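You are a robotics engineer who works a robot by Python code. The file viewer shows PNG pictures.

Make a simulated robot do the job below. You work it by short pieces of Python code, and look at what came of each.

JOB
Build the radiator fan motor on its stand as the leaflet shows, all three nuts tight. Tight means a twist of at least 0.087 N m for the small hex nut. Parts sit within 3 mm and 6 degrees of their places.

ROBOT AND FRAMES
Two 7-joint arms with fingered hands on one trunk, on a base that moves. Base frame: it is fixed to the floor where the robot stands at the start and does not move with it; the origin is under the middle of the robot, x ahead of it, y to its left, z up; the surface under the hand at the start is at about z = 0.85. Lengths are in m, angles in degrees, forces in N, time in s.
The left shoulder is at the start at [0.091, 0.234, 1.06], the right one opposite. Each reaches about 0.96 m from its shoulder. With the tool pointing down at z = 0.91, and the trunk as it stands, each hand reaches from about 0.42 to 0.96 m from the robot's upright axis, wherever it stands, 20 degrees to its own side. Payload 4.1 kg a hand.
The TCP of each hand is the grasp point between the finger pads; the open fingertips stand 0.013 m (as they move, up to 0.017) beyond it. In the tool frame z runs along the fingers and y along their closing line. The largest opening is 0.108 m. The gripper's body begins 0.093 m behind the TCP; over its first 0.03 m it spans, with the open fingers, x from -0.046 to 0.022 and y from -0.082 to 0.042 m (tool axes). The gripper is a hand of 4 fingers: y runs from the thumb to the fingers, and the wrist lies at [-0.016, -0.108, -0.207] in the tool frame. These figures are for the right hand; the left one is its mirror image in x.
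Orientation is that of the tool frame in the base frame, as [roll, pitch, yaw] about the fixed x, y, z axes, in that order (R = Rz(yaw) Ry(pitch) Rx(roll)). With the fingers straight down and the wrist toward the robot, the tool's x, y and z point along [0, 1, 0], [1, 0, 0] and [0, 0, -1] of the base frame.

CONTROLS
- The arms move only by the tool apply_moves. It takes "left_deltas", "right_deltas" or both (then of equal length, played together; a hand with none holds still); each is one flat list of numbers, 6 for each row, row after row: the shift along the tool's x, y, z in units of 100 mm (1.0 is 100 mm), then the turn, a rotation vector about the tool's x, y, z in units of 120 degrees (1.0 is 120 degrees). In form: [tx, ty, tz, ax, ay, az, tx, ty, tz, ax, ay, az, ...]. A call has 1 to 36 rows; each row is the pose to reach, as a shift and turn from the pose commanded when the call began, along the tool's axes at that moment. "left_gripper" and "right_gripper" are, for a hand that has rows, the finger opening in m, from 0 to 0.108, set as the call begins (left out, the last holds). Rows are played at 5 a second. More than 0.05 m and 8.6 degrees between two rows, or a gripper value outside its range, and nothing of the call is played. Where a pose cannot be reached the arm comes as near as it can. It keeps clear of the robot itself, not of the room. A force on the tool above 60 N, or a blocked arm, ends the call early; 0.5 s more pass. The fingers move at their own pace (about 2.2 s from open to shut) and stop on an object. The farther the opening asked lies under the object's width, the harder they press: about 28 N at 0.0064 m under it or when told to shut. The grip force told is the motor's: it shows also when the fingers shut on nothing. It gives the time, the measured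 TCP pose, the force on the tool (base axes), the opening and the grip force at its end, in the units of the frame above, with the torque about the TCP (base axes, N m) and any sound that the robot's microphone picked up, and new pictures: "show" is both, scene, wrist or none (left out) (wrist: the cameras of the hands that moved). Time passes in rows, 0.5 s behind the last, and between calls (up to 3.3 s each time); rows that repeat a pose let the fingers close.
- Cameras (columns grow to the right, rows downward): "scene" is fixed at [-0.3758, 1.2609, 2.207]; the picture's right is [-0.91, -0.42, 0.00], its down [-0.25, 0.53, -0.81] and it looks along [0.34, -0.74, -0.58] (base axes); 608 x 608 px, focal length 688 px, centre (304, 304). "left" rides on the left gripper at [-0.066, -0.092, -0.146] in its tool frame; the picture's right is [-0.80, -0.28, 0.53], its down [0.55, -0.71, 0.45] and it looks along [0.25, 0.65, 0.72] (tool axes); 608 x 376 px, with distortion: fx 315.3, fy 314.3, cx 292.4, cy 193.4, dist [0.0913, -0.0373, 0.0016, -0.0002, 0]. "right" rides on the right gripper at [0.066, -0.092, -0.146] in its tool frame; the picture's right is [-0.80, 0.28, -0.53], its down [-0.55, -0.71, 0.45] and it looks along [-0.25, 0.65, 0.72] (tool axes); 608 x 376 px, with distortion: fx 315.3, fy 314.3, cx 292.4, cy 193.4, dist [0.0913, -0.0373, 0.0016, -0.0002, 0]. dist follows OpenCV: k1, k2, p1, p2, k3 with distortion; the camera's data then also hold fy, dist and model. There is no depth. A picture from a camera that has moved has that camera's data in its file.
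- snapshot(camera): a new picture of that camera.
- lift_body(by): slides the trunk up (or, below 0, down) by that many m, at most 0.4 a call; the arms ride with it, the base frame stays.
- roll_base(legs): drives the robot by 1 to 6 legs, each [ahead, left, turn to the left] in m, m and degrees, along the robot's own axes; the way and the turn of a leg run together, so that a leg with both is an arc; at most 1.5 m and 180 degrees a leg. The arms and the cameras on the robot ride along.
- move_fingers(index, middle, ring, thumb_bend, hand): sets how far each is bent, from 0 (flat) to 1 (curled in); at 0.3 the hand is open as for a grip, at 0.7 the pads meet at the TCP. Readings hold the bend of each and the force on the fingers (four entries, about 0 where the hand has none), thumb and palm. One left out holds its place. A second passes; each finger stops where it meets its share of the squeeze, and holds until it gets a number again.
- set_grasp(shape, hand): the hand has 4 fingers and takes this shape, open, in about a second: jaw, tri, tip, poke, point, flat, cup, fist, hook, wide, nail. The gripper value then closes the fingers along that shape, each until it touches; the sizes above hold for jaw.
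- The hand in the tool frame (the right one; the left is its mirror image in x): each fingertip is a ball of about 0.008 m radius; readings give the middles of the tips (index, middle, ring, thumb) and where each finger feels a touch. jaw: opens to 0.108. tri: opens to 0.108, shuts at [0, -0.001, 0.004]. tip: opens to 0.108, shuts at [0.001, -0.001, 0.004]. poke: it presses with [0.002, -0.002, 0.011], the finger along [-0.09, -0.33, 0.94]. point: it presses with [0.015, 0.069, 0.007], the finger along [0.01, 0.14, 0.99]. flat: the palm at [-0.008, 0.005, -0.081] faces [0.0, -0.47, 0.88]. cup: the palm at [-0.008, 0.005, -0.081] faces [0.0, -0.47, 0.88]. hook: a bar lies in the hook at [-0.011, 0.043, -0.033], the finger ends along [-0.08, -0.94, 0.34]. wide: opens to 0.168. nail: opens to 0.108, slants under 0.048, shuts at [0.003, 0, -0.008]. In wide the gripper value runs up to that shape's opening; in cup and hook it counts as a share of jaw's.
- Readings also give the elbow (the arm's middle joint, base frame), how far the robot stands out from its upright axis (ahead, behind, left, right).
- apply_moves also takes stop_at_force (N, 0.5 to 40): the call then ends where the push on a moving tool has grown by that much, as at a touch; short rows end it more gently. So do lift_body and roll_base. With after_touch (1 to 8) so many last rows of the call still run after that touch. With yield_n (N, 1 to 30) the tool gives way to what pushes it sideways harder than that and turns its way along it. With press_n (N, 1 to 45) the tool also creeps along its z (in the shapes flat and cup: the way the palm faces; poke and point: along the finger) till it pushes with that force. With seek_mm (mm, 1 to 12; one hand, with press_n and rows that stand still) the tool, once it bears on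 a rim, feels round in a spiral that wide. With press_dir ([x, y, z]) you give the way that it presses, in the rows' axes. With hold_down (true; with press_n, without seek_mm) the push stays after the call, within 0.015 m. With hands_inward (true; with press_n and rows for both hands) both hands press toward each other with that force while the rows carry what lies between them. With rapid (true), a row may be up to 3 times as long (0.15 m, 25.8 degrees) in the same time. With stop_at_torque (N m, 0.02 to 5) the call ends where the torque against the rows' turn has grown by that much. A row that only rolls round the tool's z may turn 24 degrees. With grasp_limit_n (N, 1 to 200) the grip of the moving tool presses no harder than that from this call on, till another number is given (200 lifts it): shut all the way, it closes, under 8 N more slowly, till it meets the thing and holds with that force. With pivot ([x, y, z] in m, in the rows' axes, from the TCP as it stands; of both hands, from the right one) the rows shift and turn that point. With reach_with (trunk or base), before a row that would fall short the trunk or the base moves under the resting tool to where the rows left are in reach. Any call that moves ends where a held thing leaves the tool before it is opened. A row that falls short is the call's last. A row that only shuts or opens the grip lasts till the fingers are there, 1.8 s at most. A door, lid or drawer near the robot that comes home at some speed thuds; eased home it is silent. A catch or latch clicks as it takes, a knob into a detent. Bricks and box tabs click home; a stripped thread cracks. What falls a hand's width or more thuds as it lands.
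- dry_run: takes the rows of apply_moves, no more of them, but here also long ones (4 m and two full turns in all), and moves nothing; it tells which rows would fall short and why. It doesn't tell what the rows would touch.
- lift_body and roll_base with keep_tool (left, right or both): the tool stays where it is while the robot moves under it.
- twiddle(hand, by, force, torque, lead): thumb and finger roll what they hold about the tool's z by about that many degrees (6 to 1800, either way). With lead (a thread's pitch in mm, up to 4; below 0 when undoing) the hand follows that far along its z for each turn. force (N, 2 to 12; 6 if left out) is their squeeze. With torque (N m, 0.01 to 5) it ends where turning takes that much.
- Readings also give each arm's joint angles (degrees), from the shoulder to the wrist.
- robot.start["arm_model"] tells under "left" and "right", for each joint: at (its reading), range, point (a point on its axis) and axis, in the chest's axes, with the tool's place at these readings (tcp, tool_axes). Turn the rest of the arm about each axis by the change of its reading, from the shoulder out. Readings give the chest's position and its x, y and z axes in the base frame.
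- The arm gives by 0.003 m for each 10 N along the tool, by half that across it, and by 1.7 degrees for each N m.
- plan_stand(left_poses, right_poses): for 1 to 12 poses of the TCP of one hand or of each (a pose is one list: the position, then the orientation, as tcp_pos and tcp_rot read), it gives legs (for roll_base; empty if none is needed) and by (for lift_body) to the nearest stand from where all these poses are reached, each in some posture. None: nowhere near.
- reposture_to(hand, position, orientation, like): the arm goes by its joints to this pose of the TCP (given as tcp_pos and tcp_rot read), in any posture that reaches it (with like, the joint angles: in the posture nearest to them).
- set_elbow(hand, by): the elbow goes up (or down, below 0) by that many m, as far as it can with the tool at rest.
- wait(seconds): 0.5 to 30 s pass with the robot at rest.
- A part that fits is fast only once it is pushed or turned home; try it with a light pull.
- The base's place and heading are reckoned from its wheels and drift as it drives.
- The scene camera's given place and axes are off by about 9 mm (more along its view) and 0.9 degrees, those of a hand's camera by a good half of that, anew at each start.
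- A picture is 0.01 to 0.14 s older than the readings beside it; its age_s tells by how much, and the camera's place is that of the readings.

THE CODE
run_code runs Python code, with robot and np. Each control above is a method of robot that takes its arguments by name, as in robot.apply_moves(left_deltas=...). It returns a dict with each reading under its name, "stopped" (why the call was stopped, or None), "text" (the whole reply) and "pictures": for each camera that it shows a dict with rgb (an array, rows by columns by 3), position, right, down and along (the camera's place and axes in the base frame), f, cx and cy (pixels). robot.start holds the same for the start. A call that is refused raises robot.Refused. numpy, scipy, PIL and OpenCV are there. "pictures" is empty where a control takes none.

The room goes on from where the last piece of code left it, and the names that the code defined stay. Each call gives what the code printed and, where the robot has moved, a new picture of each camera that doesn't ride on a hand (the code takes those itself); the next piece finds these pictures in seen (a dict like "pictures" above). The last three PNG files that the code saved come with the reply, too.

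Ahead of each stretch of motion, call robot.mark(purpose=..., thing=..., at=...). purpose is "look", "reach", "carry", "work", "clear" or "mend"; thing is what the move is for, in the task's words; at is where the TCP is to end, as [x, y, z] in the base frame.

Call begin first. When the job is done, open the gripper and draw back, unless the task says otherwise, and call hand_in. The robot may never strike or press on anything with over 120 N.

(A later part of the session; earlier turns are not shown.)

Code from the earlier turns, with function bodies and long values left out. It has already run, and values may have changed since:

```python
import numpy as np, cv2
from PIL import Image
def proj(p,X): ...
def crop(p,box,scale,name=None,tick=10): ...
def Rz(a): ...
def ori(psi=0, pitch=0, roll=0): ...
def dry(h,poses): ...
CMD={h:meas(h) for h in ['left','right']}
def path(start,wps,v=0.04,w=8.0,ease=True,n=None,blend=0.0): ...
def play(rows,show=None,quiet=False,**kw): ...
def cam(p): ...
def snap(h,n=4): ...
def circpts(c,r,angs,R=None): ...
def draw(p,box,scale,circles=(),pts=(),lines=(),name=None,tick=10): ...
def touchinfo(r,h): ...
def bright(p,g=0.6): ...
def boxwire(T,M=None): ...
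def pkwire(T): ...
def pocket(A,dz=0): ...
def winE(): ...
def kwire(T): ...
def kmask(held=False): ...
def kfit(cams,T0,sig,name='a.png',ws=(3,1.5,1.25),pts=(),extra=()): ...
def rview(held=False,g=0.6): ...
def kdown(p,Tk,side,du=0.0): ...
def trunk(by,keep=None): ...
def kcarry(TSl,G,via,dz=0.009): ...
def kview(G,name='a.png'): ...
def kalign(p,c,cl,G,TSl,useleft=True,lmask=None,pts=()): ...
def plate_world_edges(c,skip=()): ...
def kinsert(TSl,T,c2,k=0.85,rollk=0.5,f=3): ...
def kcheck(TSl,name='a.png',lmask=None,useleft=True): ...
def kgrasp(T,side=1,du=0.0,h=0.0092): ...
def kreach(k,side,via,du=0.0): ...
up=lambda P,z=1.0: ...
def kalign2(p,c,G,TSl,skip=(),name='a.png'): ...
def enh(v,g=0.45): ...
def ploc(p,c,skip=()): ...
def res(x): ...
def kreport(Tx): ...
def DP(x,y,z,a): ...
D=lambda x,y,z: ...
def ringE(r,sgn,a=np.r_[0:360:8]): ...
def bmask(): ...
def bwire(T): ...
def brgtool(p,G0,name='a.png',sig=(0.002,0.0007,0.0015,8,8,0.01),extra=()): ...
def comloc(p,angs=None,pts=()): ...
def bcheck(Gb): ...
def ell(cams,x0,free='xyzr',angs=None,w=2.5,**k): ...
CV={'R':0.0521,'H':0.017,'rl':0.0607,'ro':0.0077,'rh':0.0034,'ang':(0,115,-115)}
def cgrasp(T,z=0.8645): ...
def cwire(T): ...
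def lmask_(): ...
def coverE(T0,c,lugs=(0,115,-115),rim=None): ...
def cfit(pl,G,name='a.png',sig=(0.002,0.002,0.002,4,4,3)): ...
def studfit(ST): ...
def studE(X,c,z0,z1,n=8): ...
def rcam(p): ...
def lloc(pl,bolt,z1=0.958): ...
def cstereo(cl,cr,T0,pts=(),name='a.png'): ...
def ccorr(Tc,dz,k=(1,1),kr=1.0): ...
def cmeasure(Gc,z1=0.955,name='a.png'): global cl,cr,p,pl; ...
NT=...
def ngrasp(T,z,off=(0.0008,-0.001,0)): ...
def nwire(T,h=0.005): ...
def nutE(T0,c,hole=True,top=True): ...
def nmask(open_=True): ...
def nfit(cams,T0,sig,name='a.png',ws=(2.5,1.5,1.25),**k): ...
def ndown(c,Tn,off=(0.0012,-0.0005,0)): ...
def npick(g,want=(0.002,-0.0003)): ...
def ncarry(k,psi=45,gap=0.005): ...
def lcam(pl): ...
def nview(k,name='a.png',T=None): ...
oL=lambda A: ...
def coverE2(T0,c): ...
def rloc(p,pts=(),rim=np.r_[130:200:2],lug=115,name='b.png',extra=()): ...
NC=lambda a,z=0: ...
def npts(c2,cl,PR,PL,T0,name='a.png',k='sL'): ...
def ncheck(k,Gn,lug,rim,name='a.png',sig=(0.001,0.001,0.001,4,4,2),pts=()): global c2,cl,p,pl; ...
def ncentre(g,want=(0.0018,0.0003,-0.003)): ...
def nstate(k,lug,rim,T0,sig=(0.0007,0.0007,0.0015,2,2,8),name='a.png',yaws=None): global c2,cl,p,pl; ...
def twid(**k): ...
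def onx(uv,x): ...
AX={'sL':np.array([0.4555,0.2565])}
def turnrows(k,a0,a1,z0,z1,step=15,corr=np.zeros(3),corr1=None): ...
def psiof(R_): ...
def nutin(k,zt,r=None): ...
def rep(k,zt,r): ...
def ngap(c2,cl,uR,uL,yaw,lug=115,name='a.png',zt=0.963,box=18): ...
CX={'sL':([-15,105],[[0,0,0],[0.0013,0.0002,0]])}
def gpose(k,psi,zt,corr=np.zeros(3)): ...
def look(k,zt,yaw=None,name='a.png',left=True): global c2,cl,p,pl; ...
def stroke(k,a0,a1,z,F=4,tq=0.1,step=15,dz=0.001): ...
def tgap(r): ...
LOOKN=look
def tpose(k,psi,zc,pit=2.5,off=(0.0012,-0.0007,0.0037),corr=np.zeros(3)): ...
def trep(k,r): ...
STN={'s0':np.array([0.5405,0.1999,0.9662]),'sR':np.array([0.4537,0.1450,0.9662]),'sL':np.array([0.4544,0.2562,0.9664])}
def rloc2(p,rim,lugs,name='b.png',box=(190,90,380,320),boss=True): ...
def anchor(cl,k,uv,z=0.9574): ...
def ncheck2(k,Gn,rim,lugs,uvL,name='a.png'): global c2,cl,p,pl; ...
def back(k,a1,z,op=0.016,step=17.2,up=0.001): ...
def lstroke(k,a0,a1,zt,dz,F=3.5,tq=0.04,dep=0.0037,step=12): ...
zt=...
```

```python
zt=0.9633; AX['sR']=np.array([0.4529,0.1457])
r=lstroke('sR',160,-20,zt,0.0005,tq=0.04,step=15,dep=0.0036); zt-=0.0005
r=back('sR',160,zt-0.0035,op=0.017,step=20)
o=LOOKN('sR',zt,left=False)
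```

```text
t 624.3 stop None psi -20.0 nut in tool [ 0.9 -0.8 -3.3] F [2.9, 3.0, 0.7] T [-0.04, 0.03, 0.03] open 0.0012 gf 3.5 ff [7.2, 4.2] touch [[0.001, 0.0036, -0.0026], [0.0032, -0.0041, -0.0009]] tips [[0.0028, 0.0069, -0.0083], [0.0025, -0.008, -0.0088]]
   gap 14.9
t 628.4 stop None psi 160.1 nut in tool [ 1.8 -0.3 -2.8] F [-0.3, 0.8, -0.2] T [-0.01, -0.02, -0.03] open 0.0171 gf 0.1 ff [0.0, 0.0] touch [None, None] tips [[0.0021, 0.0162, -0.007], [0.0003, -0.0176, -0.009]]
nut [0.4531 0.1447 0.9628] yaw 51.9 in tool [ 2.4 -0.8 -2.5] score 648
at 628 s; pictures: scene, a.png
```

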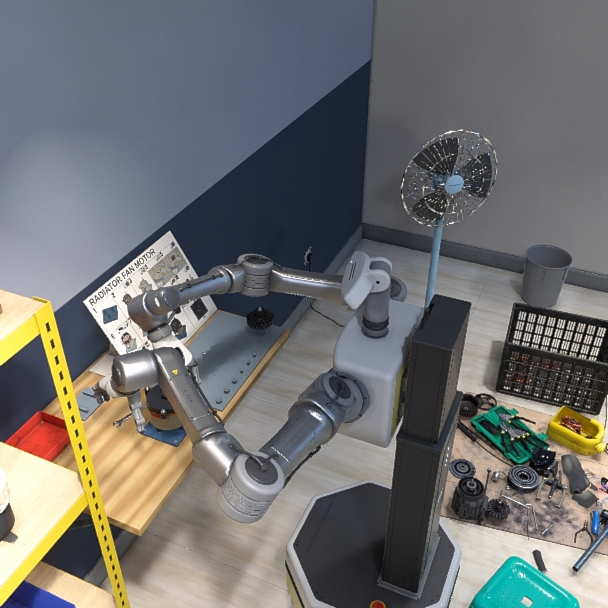

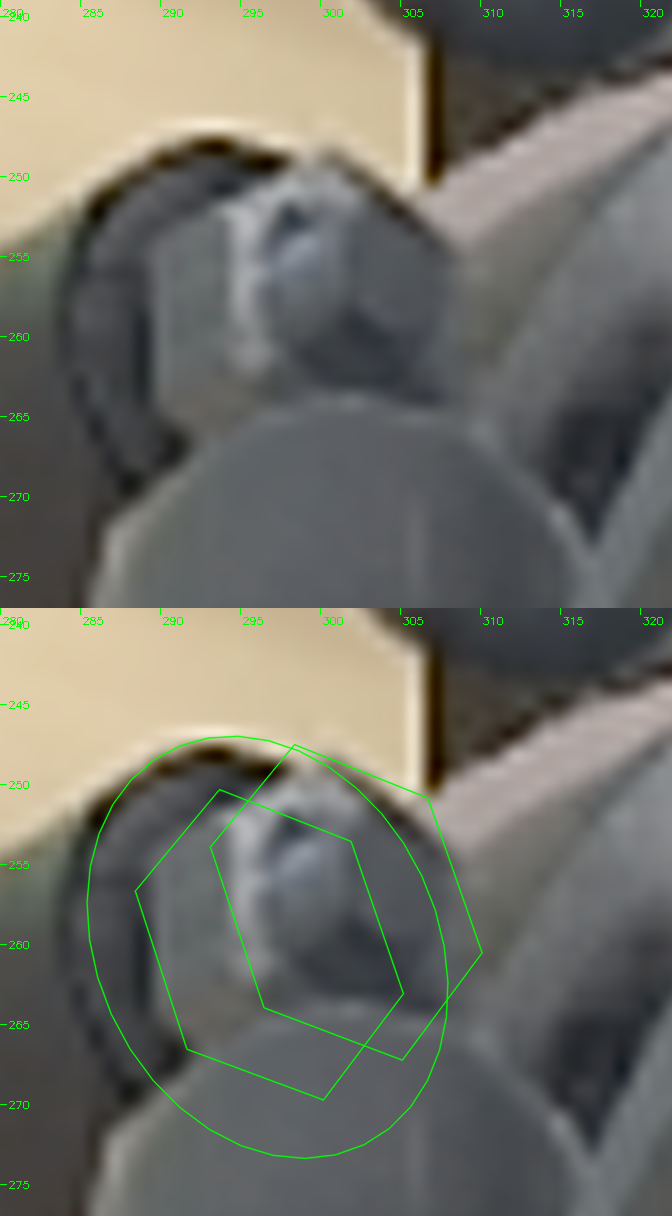

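```python
zt=0.9633; AX['sR']=np.array([0.4532,0.1453]); CX['sR']=([-20,160],[[0.001,0.001,0],[0,0,0]])
def lstroke(k,a0,a1,zt,dz,F=3.5,tq=0.04,dep=0.003,step=12):
    P1=gpose(k,a0,zt-dep); a=psiof(CMD['right'][1]); a=a+360 if a<-120 else a
    ps=[gpose(k,(a+a0)/2,zt-dep),P1,P1,P1]+turnrows(k,a0,a1,zt-dep,zt-dep-dz-0.0003,step=step)
    r=play({'right':ps},quiet=True,right_gripper=0.0,grasp_limit_n=F,stop_at_torque=tq); rep(k,zt-dz,r); print('   gap %.1f'%tgap(r)); return r
r=lstroke('sR',150,-20,zt,0.0004,F=3,tq=0.04,step=12,dep=0.0028); zt-=0.0004
r=back('sR',160,zt-0.0028,op=0.017,step=20)
o=LOOKN('sR',zt,left=False)
```

```text
t 633.1 stop None psi -20.0 nut in tool [ 1.5 -0.6 -2.3] F [2.0, 0.1, 2.2] T [0.04, 0.02, 0.01] open 0.0045 gf 2.5 ff [4.2, 2.3] touch [[0.0007, 0.0051, -0.0017], [0.0008, -0.0062, -0.0015]] tips [[0.0031, 0.0088, -0.0065], [0.0025, -0.0111, -0.0081]]
   gap 19.9
t 636.9 stop None psi 160.0 nut in tool [ 2.4  0.5 -4.6] F [0.1, 0.0, -0.6] T [0.02, 0.04, -0.01] open 0.0171 gf 0.0 ff [0.0, 0.1] touch [None, None] tips [[0.0025, 0.0152, -0.0065], [0.001, -0.0172, -0.0089]]
nut [0.4541 0.145  0.9629] yaw 6.4 in tool [ 1.9 -0.5 -2.9] score 665
at 637 s; pictures: scene, a.png
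```

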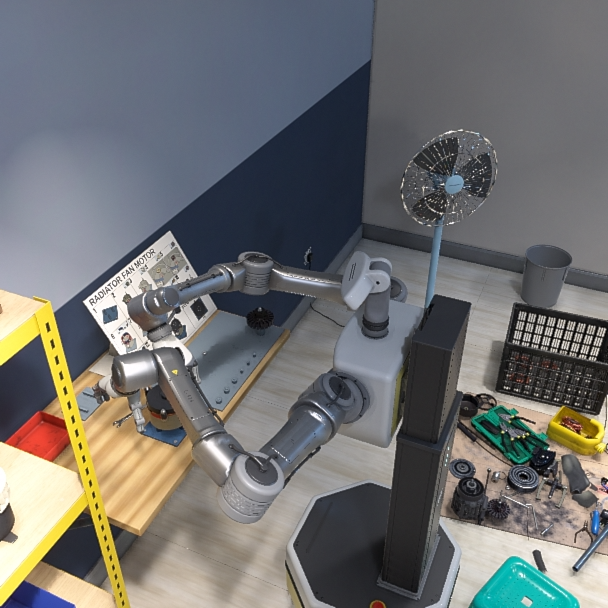

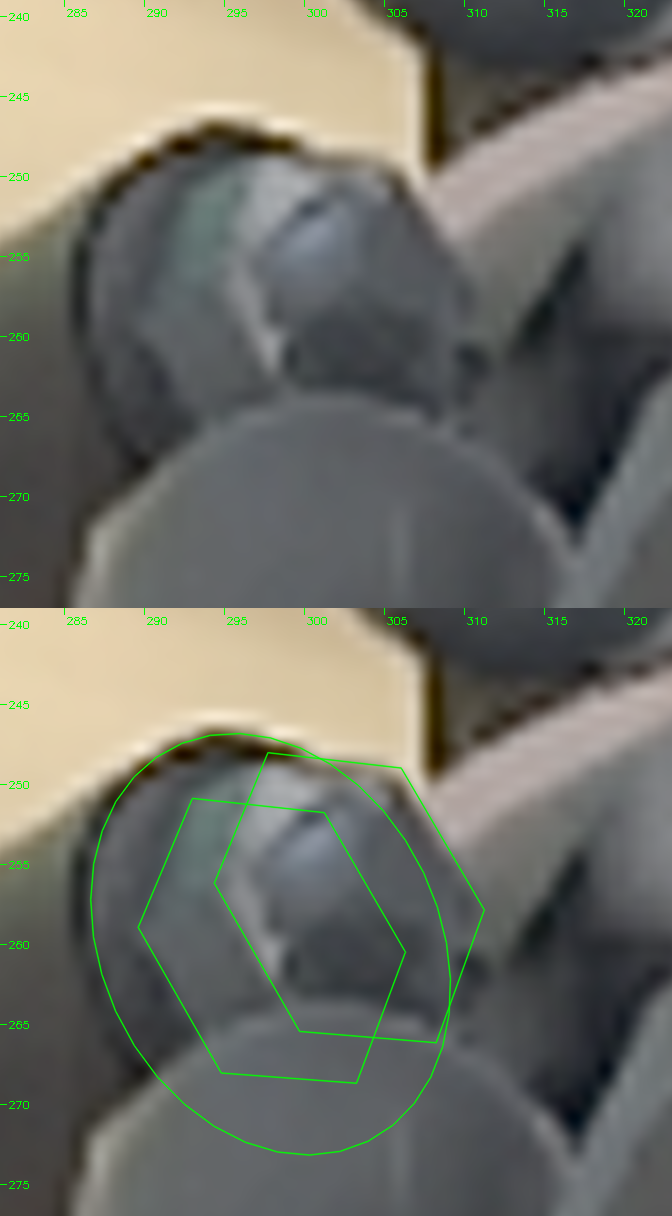

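```python
zt=0.9627; AX['sR']=np.array([0.4536,0.1452])
r=lstroke('sR',160,30,zt,0.0002,F=3.5,tq=0.04,step=12,dep=0.0030)
a=psiof(CMD['right'][1])
r=play({'right':[CMD['right'],gpose('sR',a,zt-0.0028),gpose('sR',a,zt-0.001)]},quiet=True,right_gripper=0.018); rep('sR',zt,r)
o=LOOKN('sR',0.9624)
```

```text
t 641.0 stop None psi 30.1 nut in tool [ 1.4 -0.6 -3. ] F [2.1, -0.2, 2.9] T [0.01, -0.01, -0.01] open 0.0018 gf 3.7 ff [5.6, 4.0] touch [[0.0016, 0.0054, 0.0002], [-0.0002, -0.0068, -0.0009]] tips [[0.0034, 0.0088, -0.007], [0.0026, -0.0104, -0.0085]]
   gap 19.2
t 642.9 stop None psi 30.2 nut in tool [-0.3  0.3 -1.2] F [-0.3, -0.2, -0.1] T [0.05, -0.02, 0.01] open 0.018 gf 0.2 ff [0.0, 0.0] touch [None, None] tips [[0.0018, 0.0174, -0.0076], [0.0011, -0.0169, -0.008]]
lshift [-0.11  0.29] [0.96, 0.97, 0.92]
nut [0.4546 0.1454 0.9624] yaw 32.5 in tool [ 0.3  1.4 -0.6] score 810
nut [0.4537 0.1456 0.9624] yaw 22.6 in tool [ 1.   0.8 -0.6] score 894
at 643 s; pictures: scene, a.png
```

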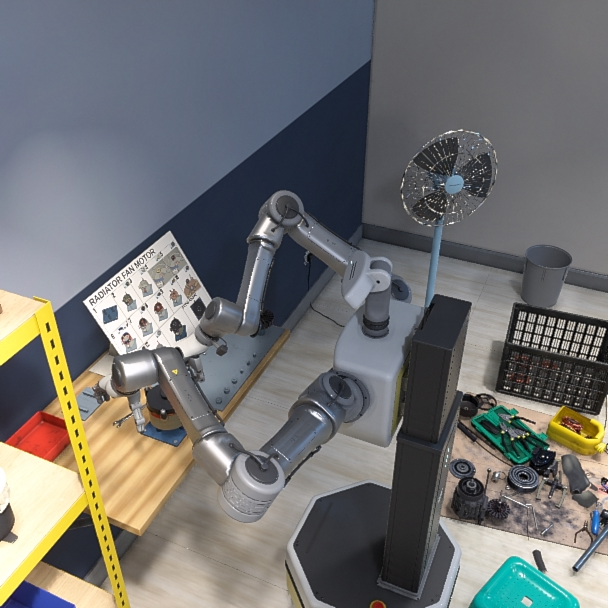

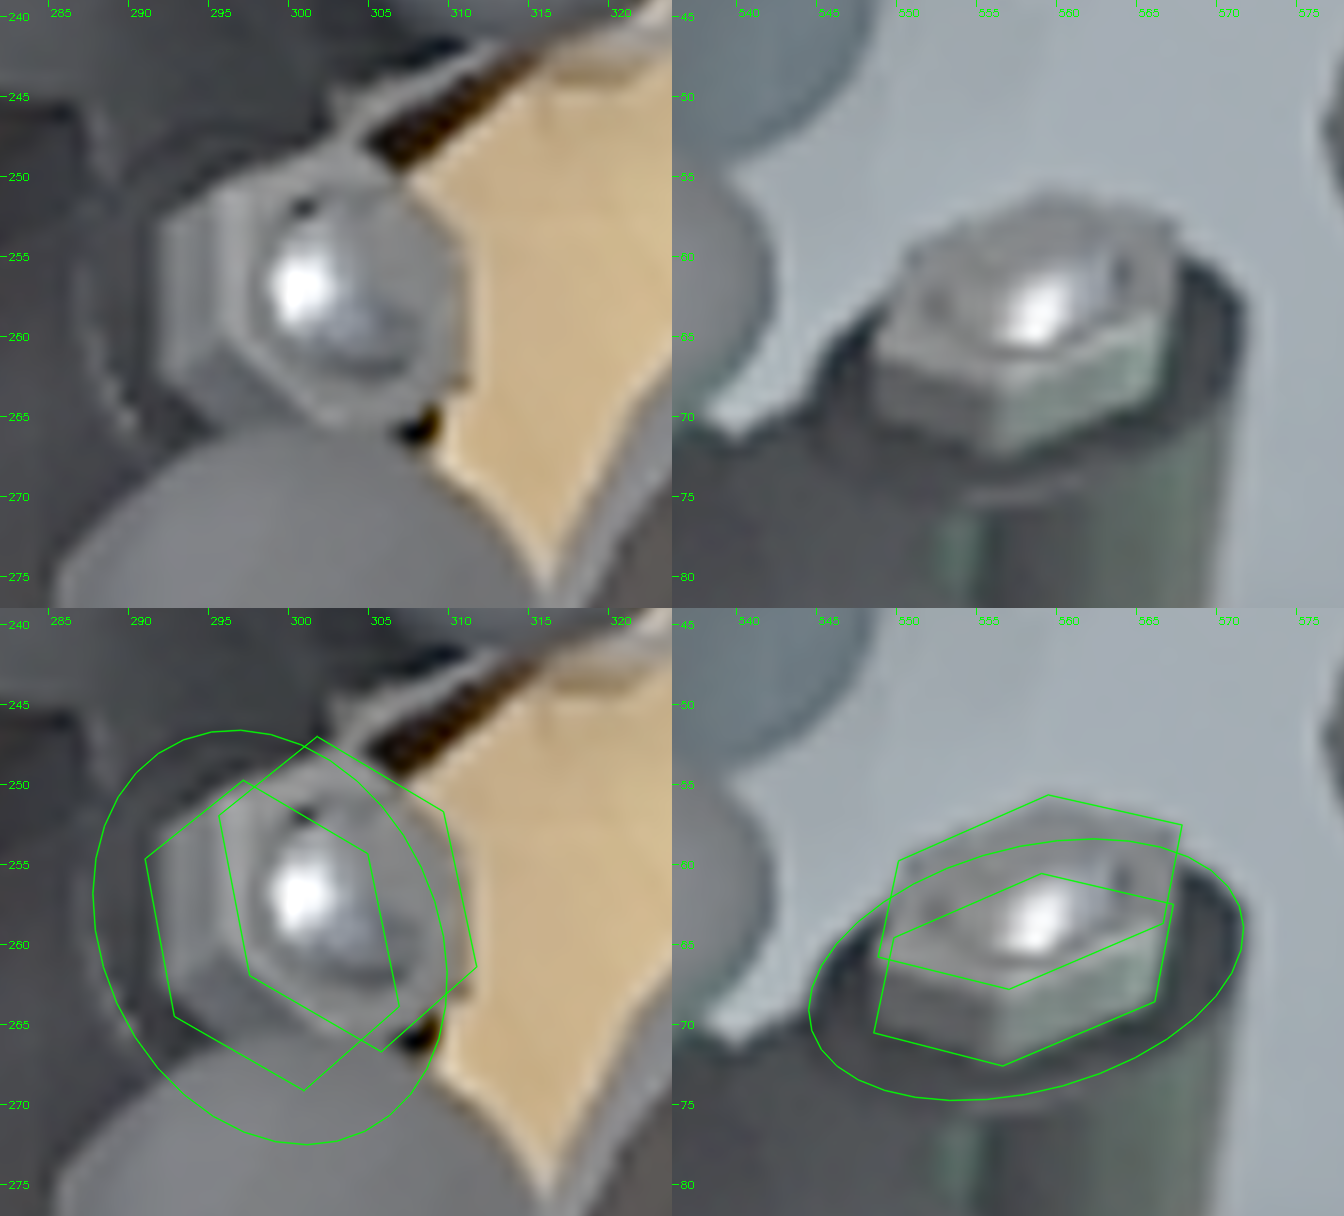

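```python
NT[3]=(NT[3][0],Rz(17)); Pn,Rn=ngrasp(NT[3],0.8605); robot.mark(purpose='reach',thing='third nut',at=[float(v) for v in Pn.round(4)])
p0,R_=CMD['right']
wps=[(p0+[0,-0.002,0.026],R_),(np.array([0.49,0.07,0.985]),ori(25,0)),(np.array([0.53,-0.04,0.94]),Rn),(Pn+[-0.002,0.006,0.04],Rn),(Pn+[0,0,0.022],Rn)]
ps=[(p0+[0,0,0.005],R_)]+path((p0+[0,0,0.005],R_),wps,0.028,6,blend=0.5)+[(Pn+[0,0,0.018],Rn)]
t=dry('right',ps); print(len(ps),t[:80]); assert t.startswith('every row')
r=play({'right':ps},right_gripper=0.021); touchinfo(r,'right')
p=snap('right'); c=bright(cam(p),0.6); c['emask']=nmask(); Tn=nfit([c],NT[3],(0.002,0.002,0.0002,0.05,0.05,2))
pl=snap('left'); PL_FREE=pl; cl=bright(lcam(pl),0.5); ims=[]
for k in ('s0','sR','sL'):
    u=proj(cl,STN[k])[0].round().astype(int); b=(u[0]-18,u[1]-12,u[0]+18,u[1]+22); X=STN[k]
    ims.append(np.vstack([crop(cl,b,16,tick=2),draw(cl,b,16,lines=[circpts(tuple(X),0.002,np.r_[0:361:20]),circpts((X[0],X[1],0.9574),0.003,np.r_[0:361:20]),circpts((X[0],X[1],0.9574),CV['ro'],np.r_[0:361:10])],tick=5)]))
Image.fromarray(np.hstack(ims)).save('b.png')
```

```text
14 every row is in reach
right fingertips at the last pose, as now bent (base frame
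t=646.1 stopped=None
 right p=[0.5464, -0.0897, 0.8779] rpy=[179.9, 0.1, 107.1] psi=17.1 F=[0.0, -0.1, -0.5] T=[0.02, 0.03, -0.02] open=0.0202 gf=0.0 elbow=[0.3677, -0.4317, 1.2463] q=[113.3, 48.7, -113.0, 127.1, 52.9, -51.6, 102.6]
  right joints allow a turn about the tool's z of: [130.0, -40.0]
  meas-cmd right [-1.5 -1.  -0.6] [-0.07 -0.12  0.1 ]
 tips [[0.0026, 0.0181, -0.0079], [-0.0103, -0.0038, -0.051], [-0.0268, -0.0066, -0.0602], [-0.0002, -0.0194, -0.0092]] ff [0.0, 0.1, 0.0, 0.0, 0.0, 0.0] bend [0.71, 0.93, 0.95, 0.29]
pose [ 0.5472 -0.0886  0.861 ] yaw 16.91 zaxis [-0.  0.] n 41 med px 0.22 sd [0.15 0.09 0.2 ] [0.05 0.05 1.6 ]
lshift [-0.09  0.27] [0.96, 0.98, 0.92]
at 646 s; pictures: scene, a.png, b.png
```

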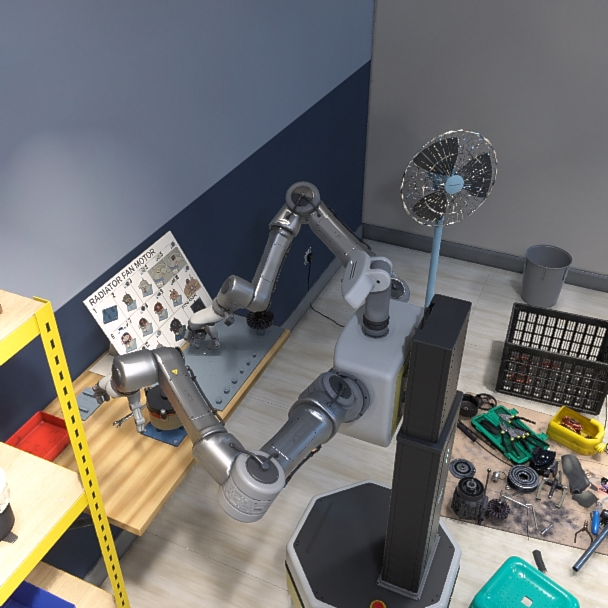

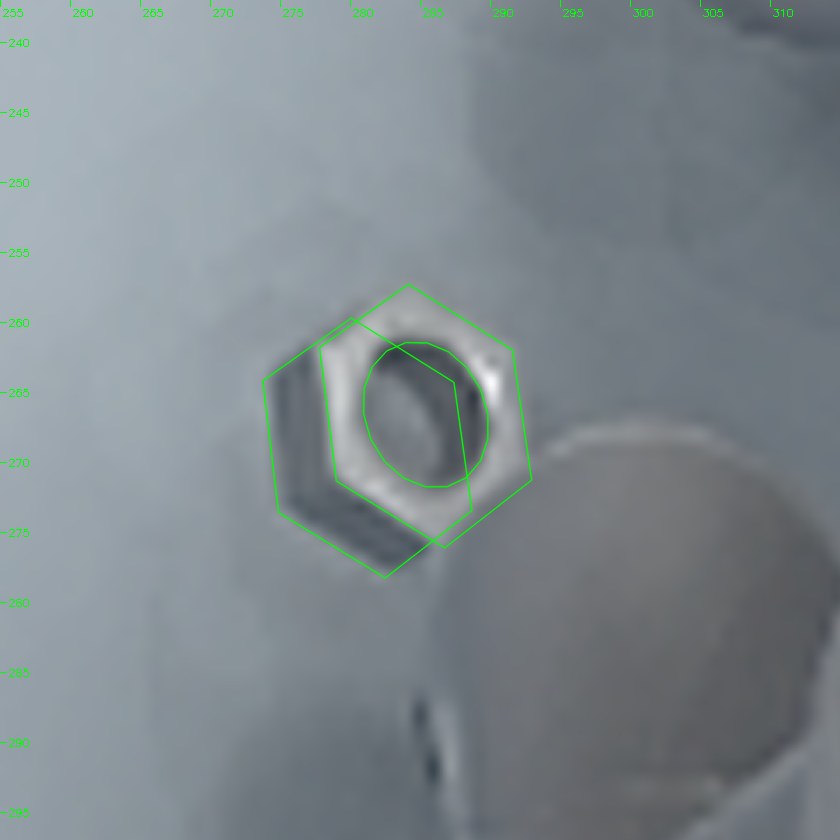

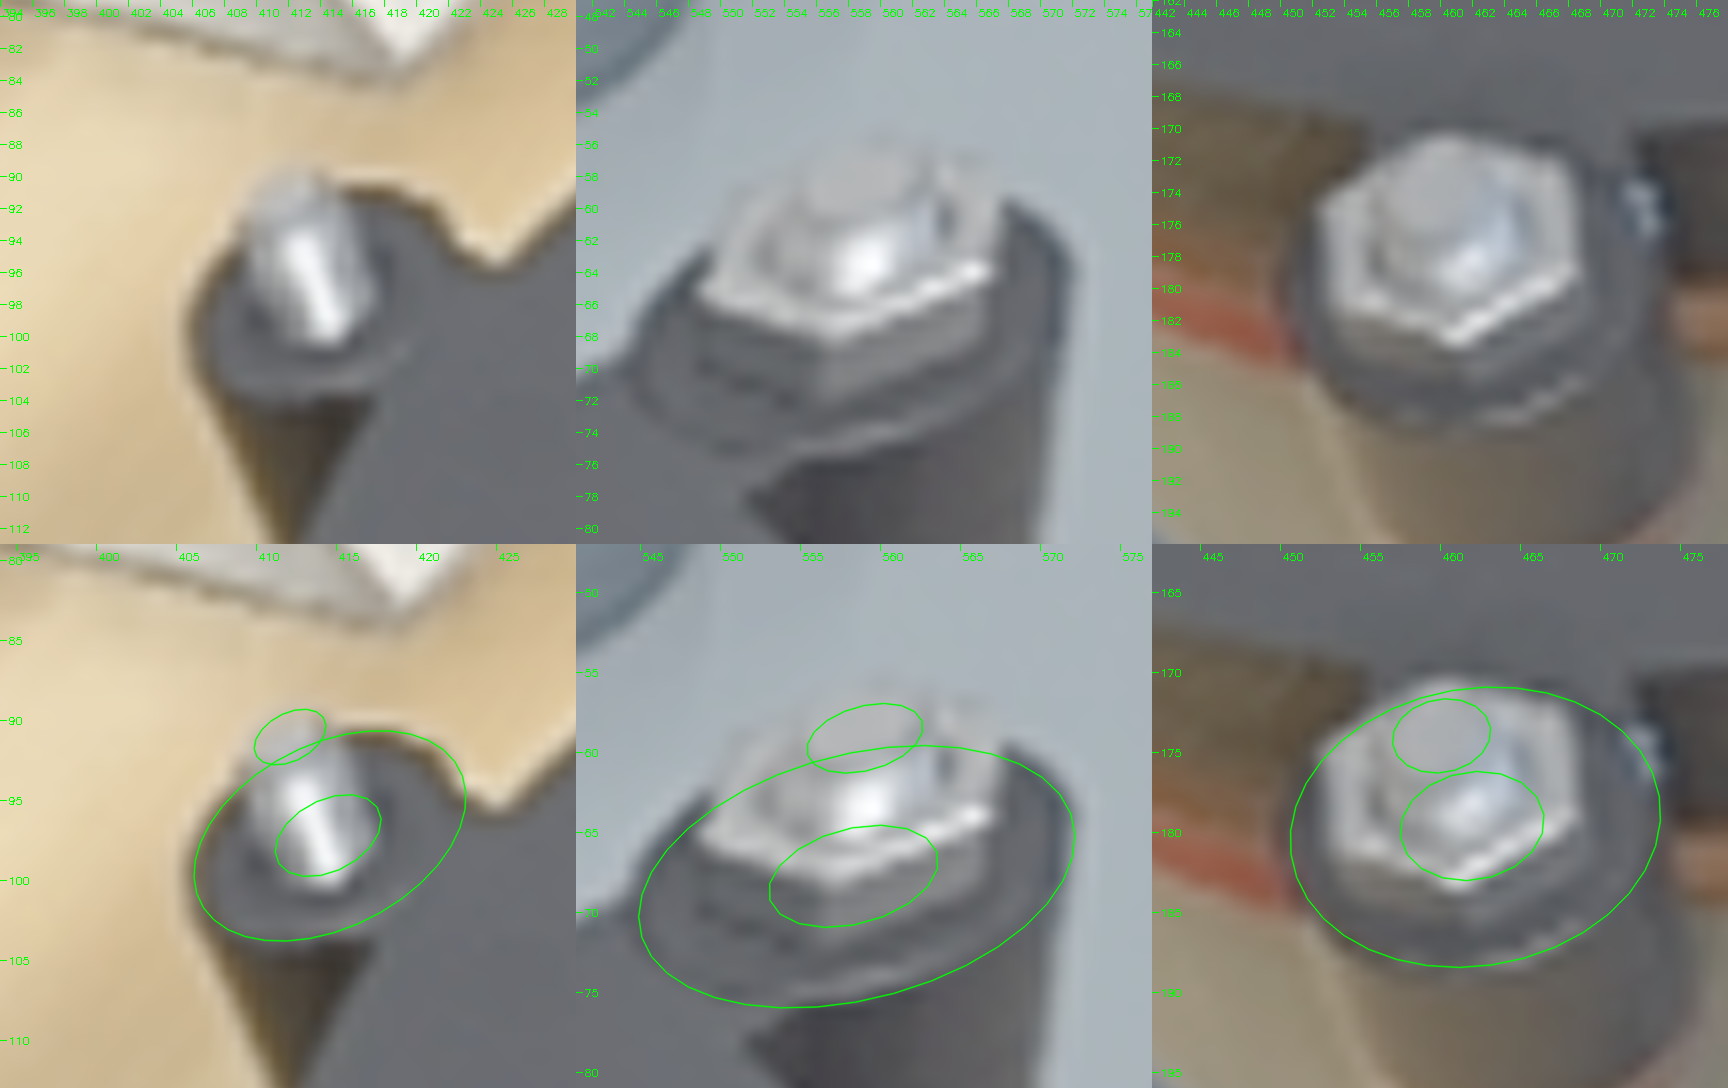

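```python
p,c,Tn,g=ndown(c,Tn)
```

```text
track [-0.4 -1.3 -0.3]
t=647.5 stopped=None
 right p=[0.5491, -0.0892, 0.8601] rpy=[179.9, 0.1, 107.1] psi=17.1 F=[0.0, -0.4, -0.7] T=[-0.01, -0.02, 0.02] open=0.0202 gf=0.0 elbow=[0.3727, -0.4347, 1.2262] q=[110.9, 48.0, -113.1, 126.7, 49.9, -52.2, 103.8]
  right joints allow a turn about the tool's z of: [130.0, -360.0]
  meas-cmd right [ 0.9 -0.3 -0.4] [-0.07 -0.12  0.19]
 tips [[0.0026, 0.0181, -0.0079], [-0.0103, -0.0038, -0.051], [-0.0268, -0.0066, -0.0602], [-0.0002, -0.0194, -0.0092]] ff [0.0, 0.0, 0.1, 0.0, 0.1, 0.0] bend [0.71, 0.93, 0.95, 0.29]
pose [ 0.5471 -0.0886  0.8609] yaw 16.90 zaxis [-0.  0.] n 41 med px 0.22 sd [0.23 0.1  0.29] [0.05 0.05 0.94]
nut in tool [ 1.9 -0.7 -0.7] yaw -0.1
at 648 s; pictures: scene, a.png
```

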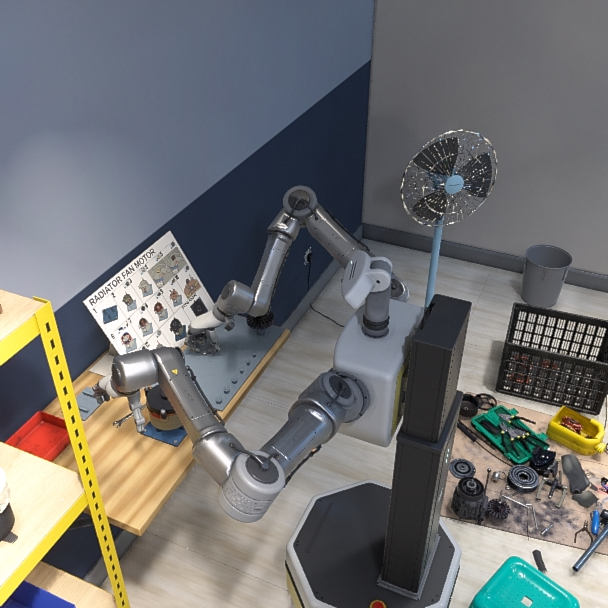

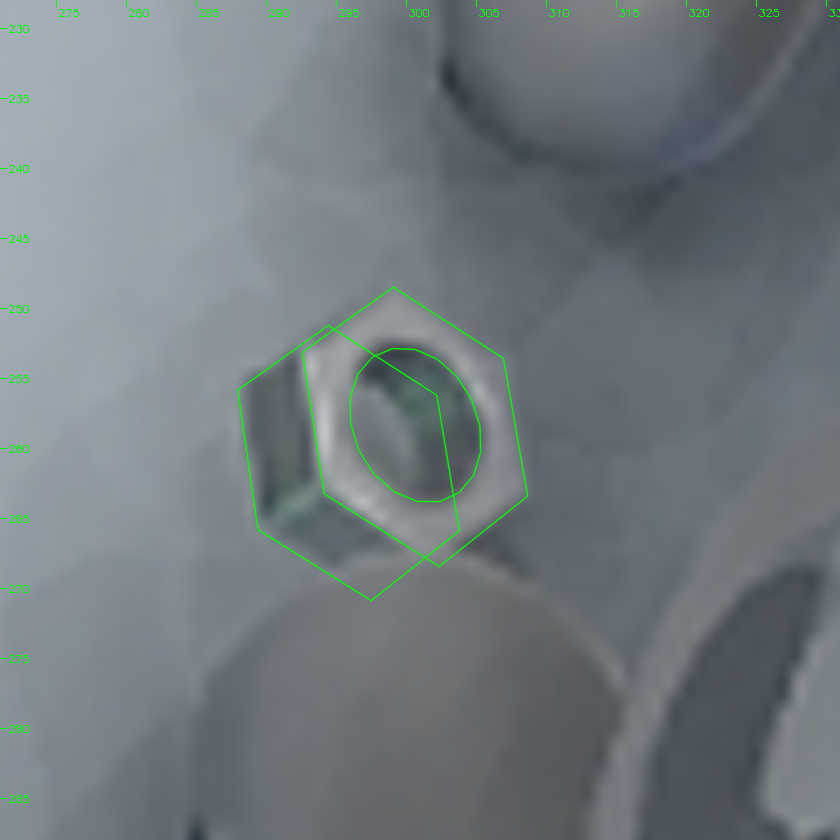

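```python
r=npick(g)
robot.mark(purpose='carry',thing='third nut',at=[0.5405,0.2,0.966])
p0,R_=CMD['right']
r=play({'right':[(p0+[0,0,z],R_) for z in (0.003,0.009,0.017,0.025)]},quiet=True); touchinfo(r,'right'); print(r.get('right_touch'),r['right_opening'])
t=r.get('right_touch'); assert t and t[0] is not None and t[3] is not None and r['right_opening']>0.003
r=ncarry('s0',psi=52,gap=0.0055); print(r.get('right_touch'))
p,pl,c,cl,T=nview('s0')
Image.fromarray(np.hstack([bright(p,0.6)['rgb'],bright(pl,0.5)['rgb']]).astype(np.uint8)).resize((1824,564),Image.BICUBIC).save('b.png')
```

```text
CMD reset to measured
t=649.0 stopped=None
 right p=[0.547, -0.0894, 0.8569] rpy=[179.8, 0.1, 107.1] psi=17.1 F=[-0.7, -0.5, 3.2] T=[0.0, -0.02, 0.01] open=0.0211 gf=0.0 elbow=[0.377, -0.4354, 1.2257] q=[110.3, 47.8, -113.1, 126.6, 49.2, -52.4, 104.2]
  left_mean force: [0.14, -0.11, -0.16]
  right_mean force: [0.06, -0.09, 1.37]
  right_touch: [[0.0062, 0.0152, 0.0008], None, None, [0.0058, -0.0148, -0.0005]]
  right joints allow a turn about the tool's z of: [130.0, -60.0]
  meas-cmd right [0. 0. 0.] [0. 0. 0.]
 tips [[0.0026, 0.0181, -0.0079], [-0.0103, -0.0038, -0.051], [-0.0268, -0.0066, -0.0602], [-0.0002, -0.0194, -0.0092]] ff [1.8, 0.0, 0.0, 0.0, 1.2, 0.1] bend [0.71, 0.93, 0.95, 0.29]
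  CMD reset to measured
t=650.9 stopped=None
 right p=[0.547, -0.0896, 0.8573] rpy=[179.8, 0.1, 107.1] psi=17.1 F=[0.1, 0.1, 3.8] T=[0.01, 0.02, -0.01] open=0.0051 gf=5.2 elbow=[0.3789, -0.4333, 1.2254] q=[110.3, 47.9, -113.1, 126.6, 49.3, -52.4, 104.1]
  left_mean force: [0.15, -0.08, -0.1]
  right_mean force: [0.41, 0.31, 3.49]
  right_touch: [[0.0017, 0.0062, -0.0023], None, None, [0.0009, -0.0043, -0.0031]]
  right joints allow a turn about the tool's z of: [130.0, -60.0]
  meas-cmd right [0. 0. 0.] [0. 0. 0.]
 tips [[0.0028, 0.0101, -0.008], [-0.0093, -0.0035, -0.0597], [-0.0272, -0.0062, -0.0677], [0.002, -0.0103, -0.009]] ff [4.8, 0.1, 0.0, 0.0, 4.8, 0.0] bend [0.73, 0.99, 1.0, 0.29]
 tips [[0.0028, 0.0101, -0.008], [-0.0097, -0.0037, -0.062], [-0.0269, -0.0051, -0.0698], [0.0019, -0.0091, -0.0088]] ff [3.4, 0.0, 0.0, 0.0, 3.4, 0.0] bend [0.73, 1.0, 1.0, 0.29]
[[-0.001, 0.0061, -0.001], None, None, [-0.0014, -0.0039, -0.0012]] 0.0041
16 every row is in reach
right fingertips at the last pose, as now bent (base frame): [[0.546, 0.209, 0
t=655.9 stopped=None
 right p=[0.5421, 0.1976, 0.9748] rpy=[-179.8, 0.0, 142.1] psi=52.1 F=[-0.3, -0.4, 0.0] T=[-0.02, 0.02, 0.02] open=0.0036 gf=3.5 elbow=[0.3724, -0.2143, 1.2606] q=[122.7, 18.0, -97.0, 89.3, 94.0, -39.5, 51.4]
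  right_touch: [[-0.0004, 0.0061, -0.0013], None, None, [0.0, -0.0042, -0.0009]]
  right joints allow a turn about the tool's z of: [40.0, -70.0]
  meas-cmd right [ 1.4 -0.6 -0.7] [-0.16  0.12  0.1 ]
 tips [[0.0028, 0.0101, -0.008], [-0.01, -0.0041, -0.0584], [-0.0267, -0.006, -0.0671], [0.0019, -0.0091, -0.0088]] ff [2.8, 0.0, 0.0, 0.1, 2.7, 0.1] bend [0.73, 0.97, 0.99, 0.29]
[[-0.0004, 0.0061, -0.0013], None, None, [0.0, -0.0042, -0.0009]]
lshift [-0.08  0.2 ] [0.97, 0.98, 0.87]
at 656 s; pictures: scene, a.png, b.png
```

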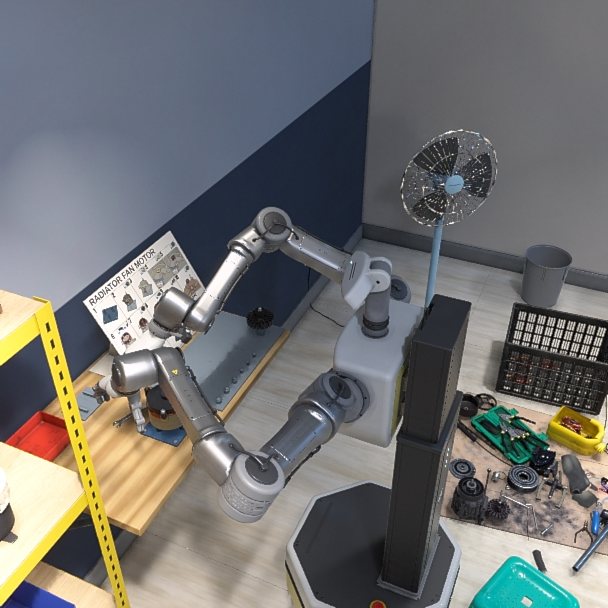

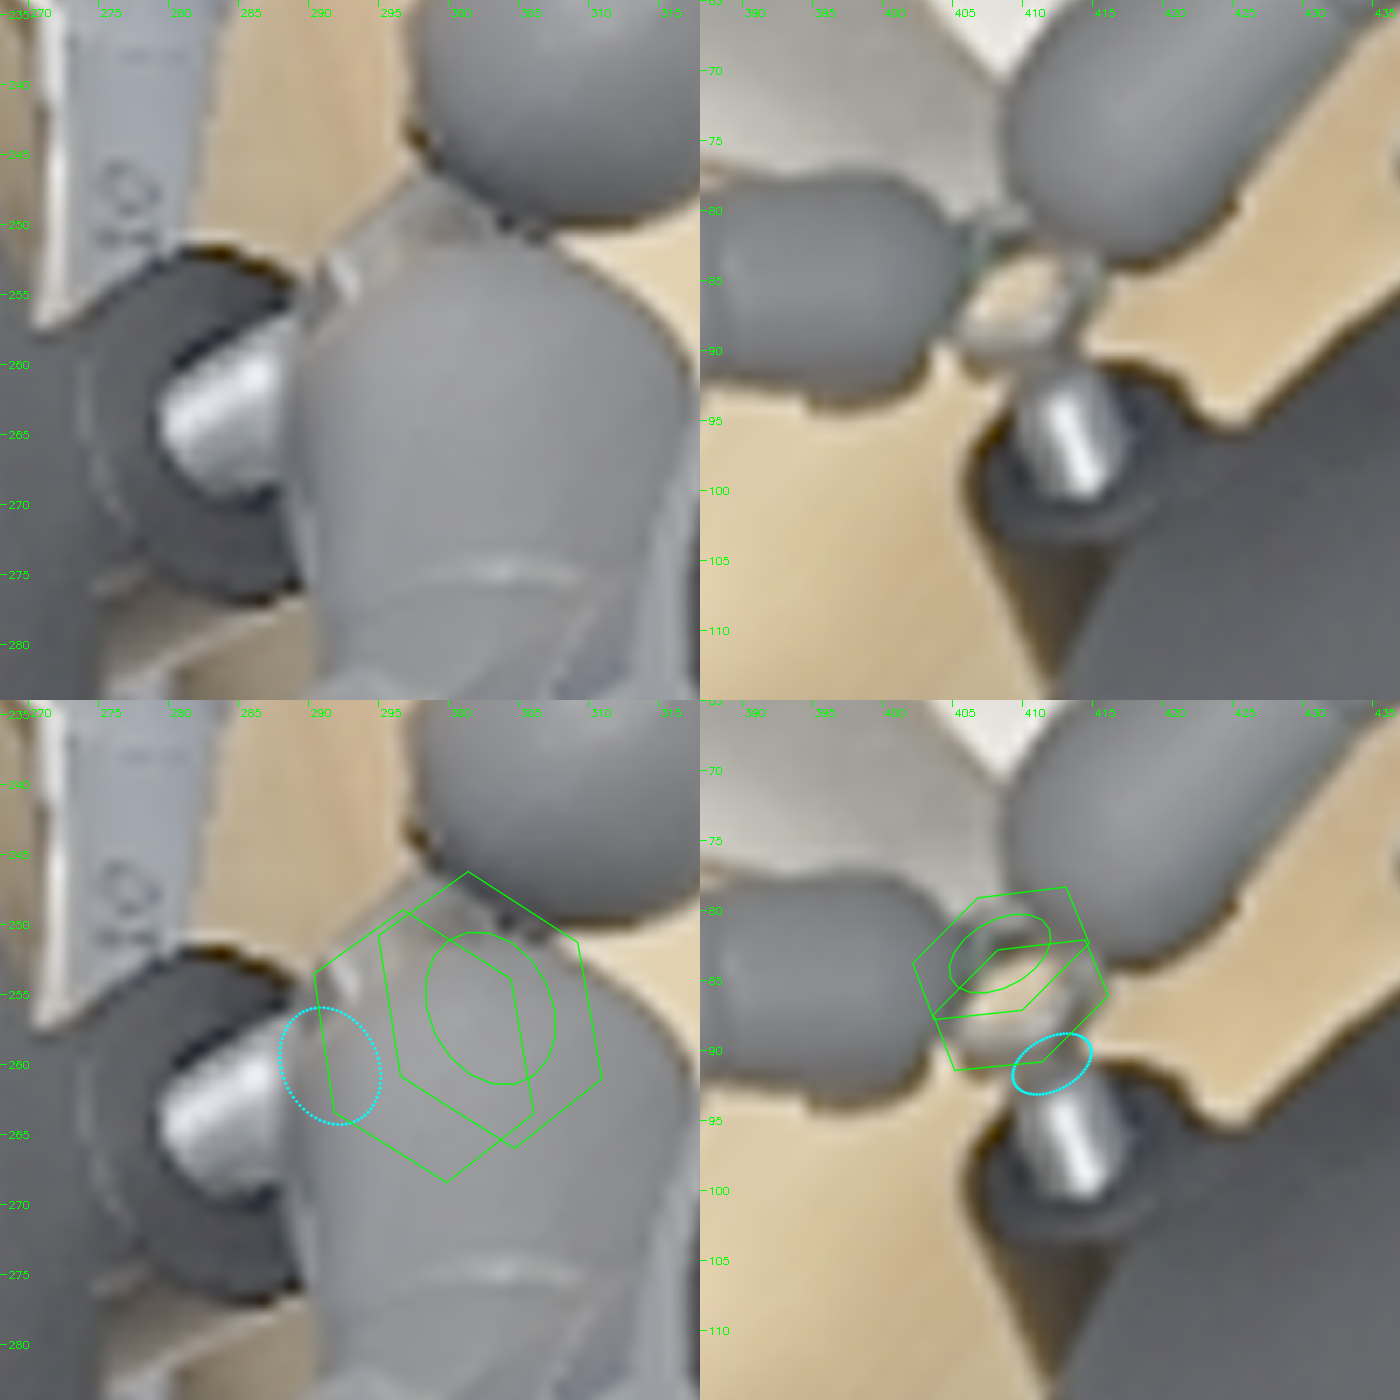

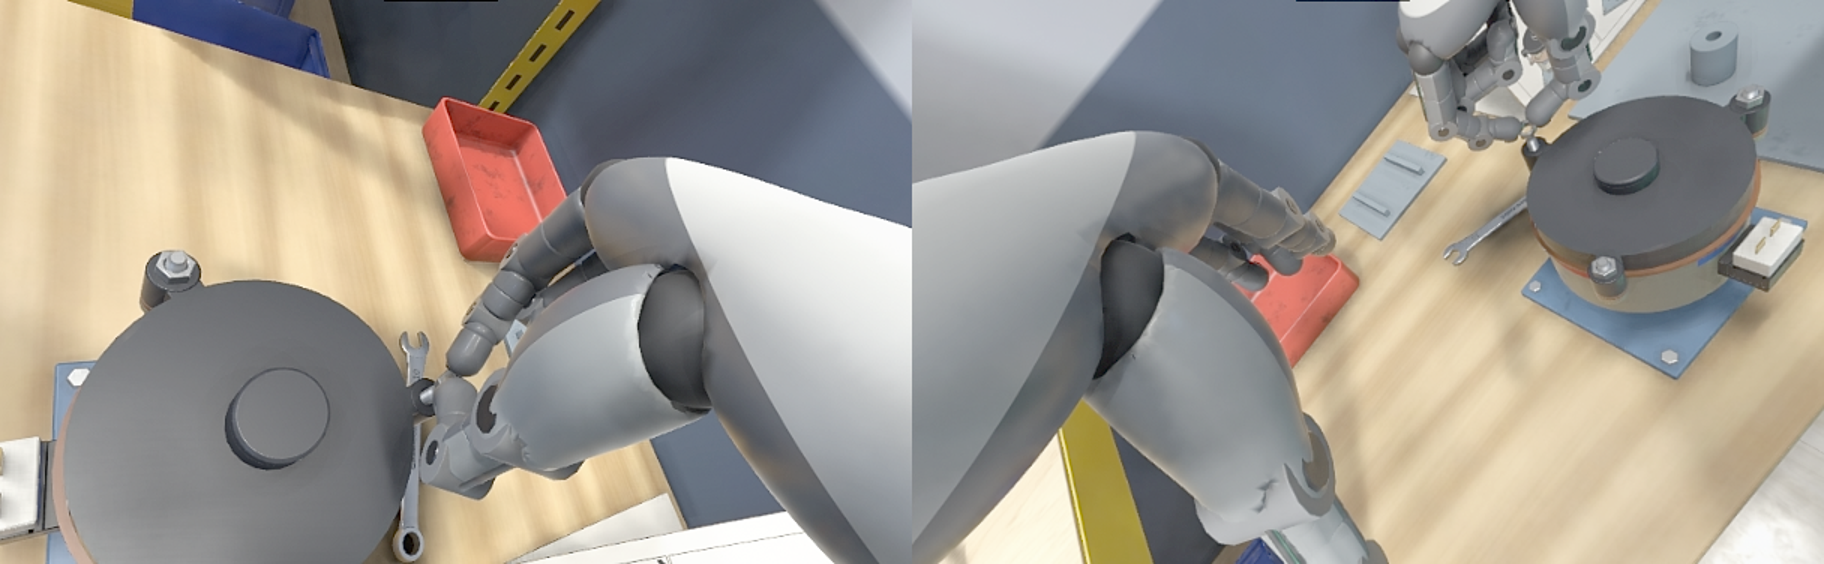

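```python
R0_=np.r_[-60:-12:2,14:104:2,128:200:2]
c2=rloc2(p,R0_,(115,0),box=(30,150,330,376)); P_SP1=p; cl=bright(lcam(pl),0.6)
Image.fromarray(np.hstack([crop(bright(cam(p),0.8),(274,238,310,274),24,tick=2),crop(cl,(394,72,430,108),24,tick=2)])).save('a.png')
```

```text
localize d [ 0.1  0.5 -0.8] [-0.23 -0.41 -0.36] res []
lshift [-0.08  0.2 ] [0.97, 0.98, 0.87]
at 656 s; pictures: b.png, a.png
```

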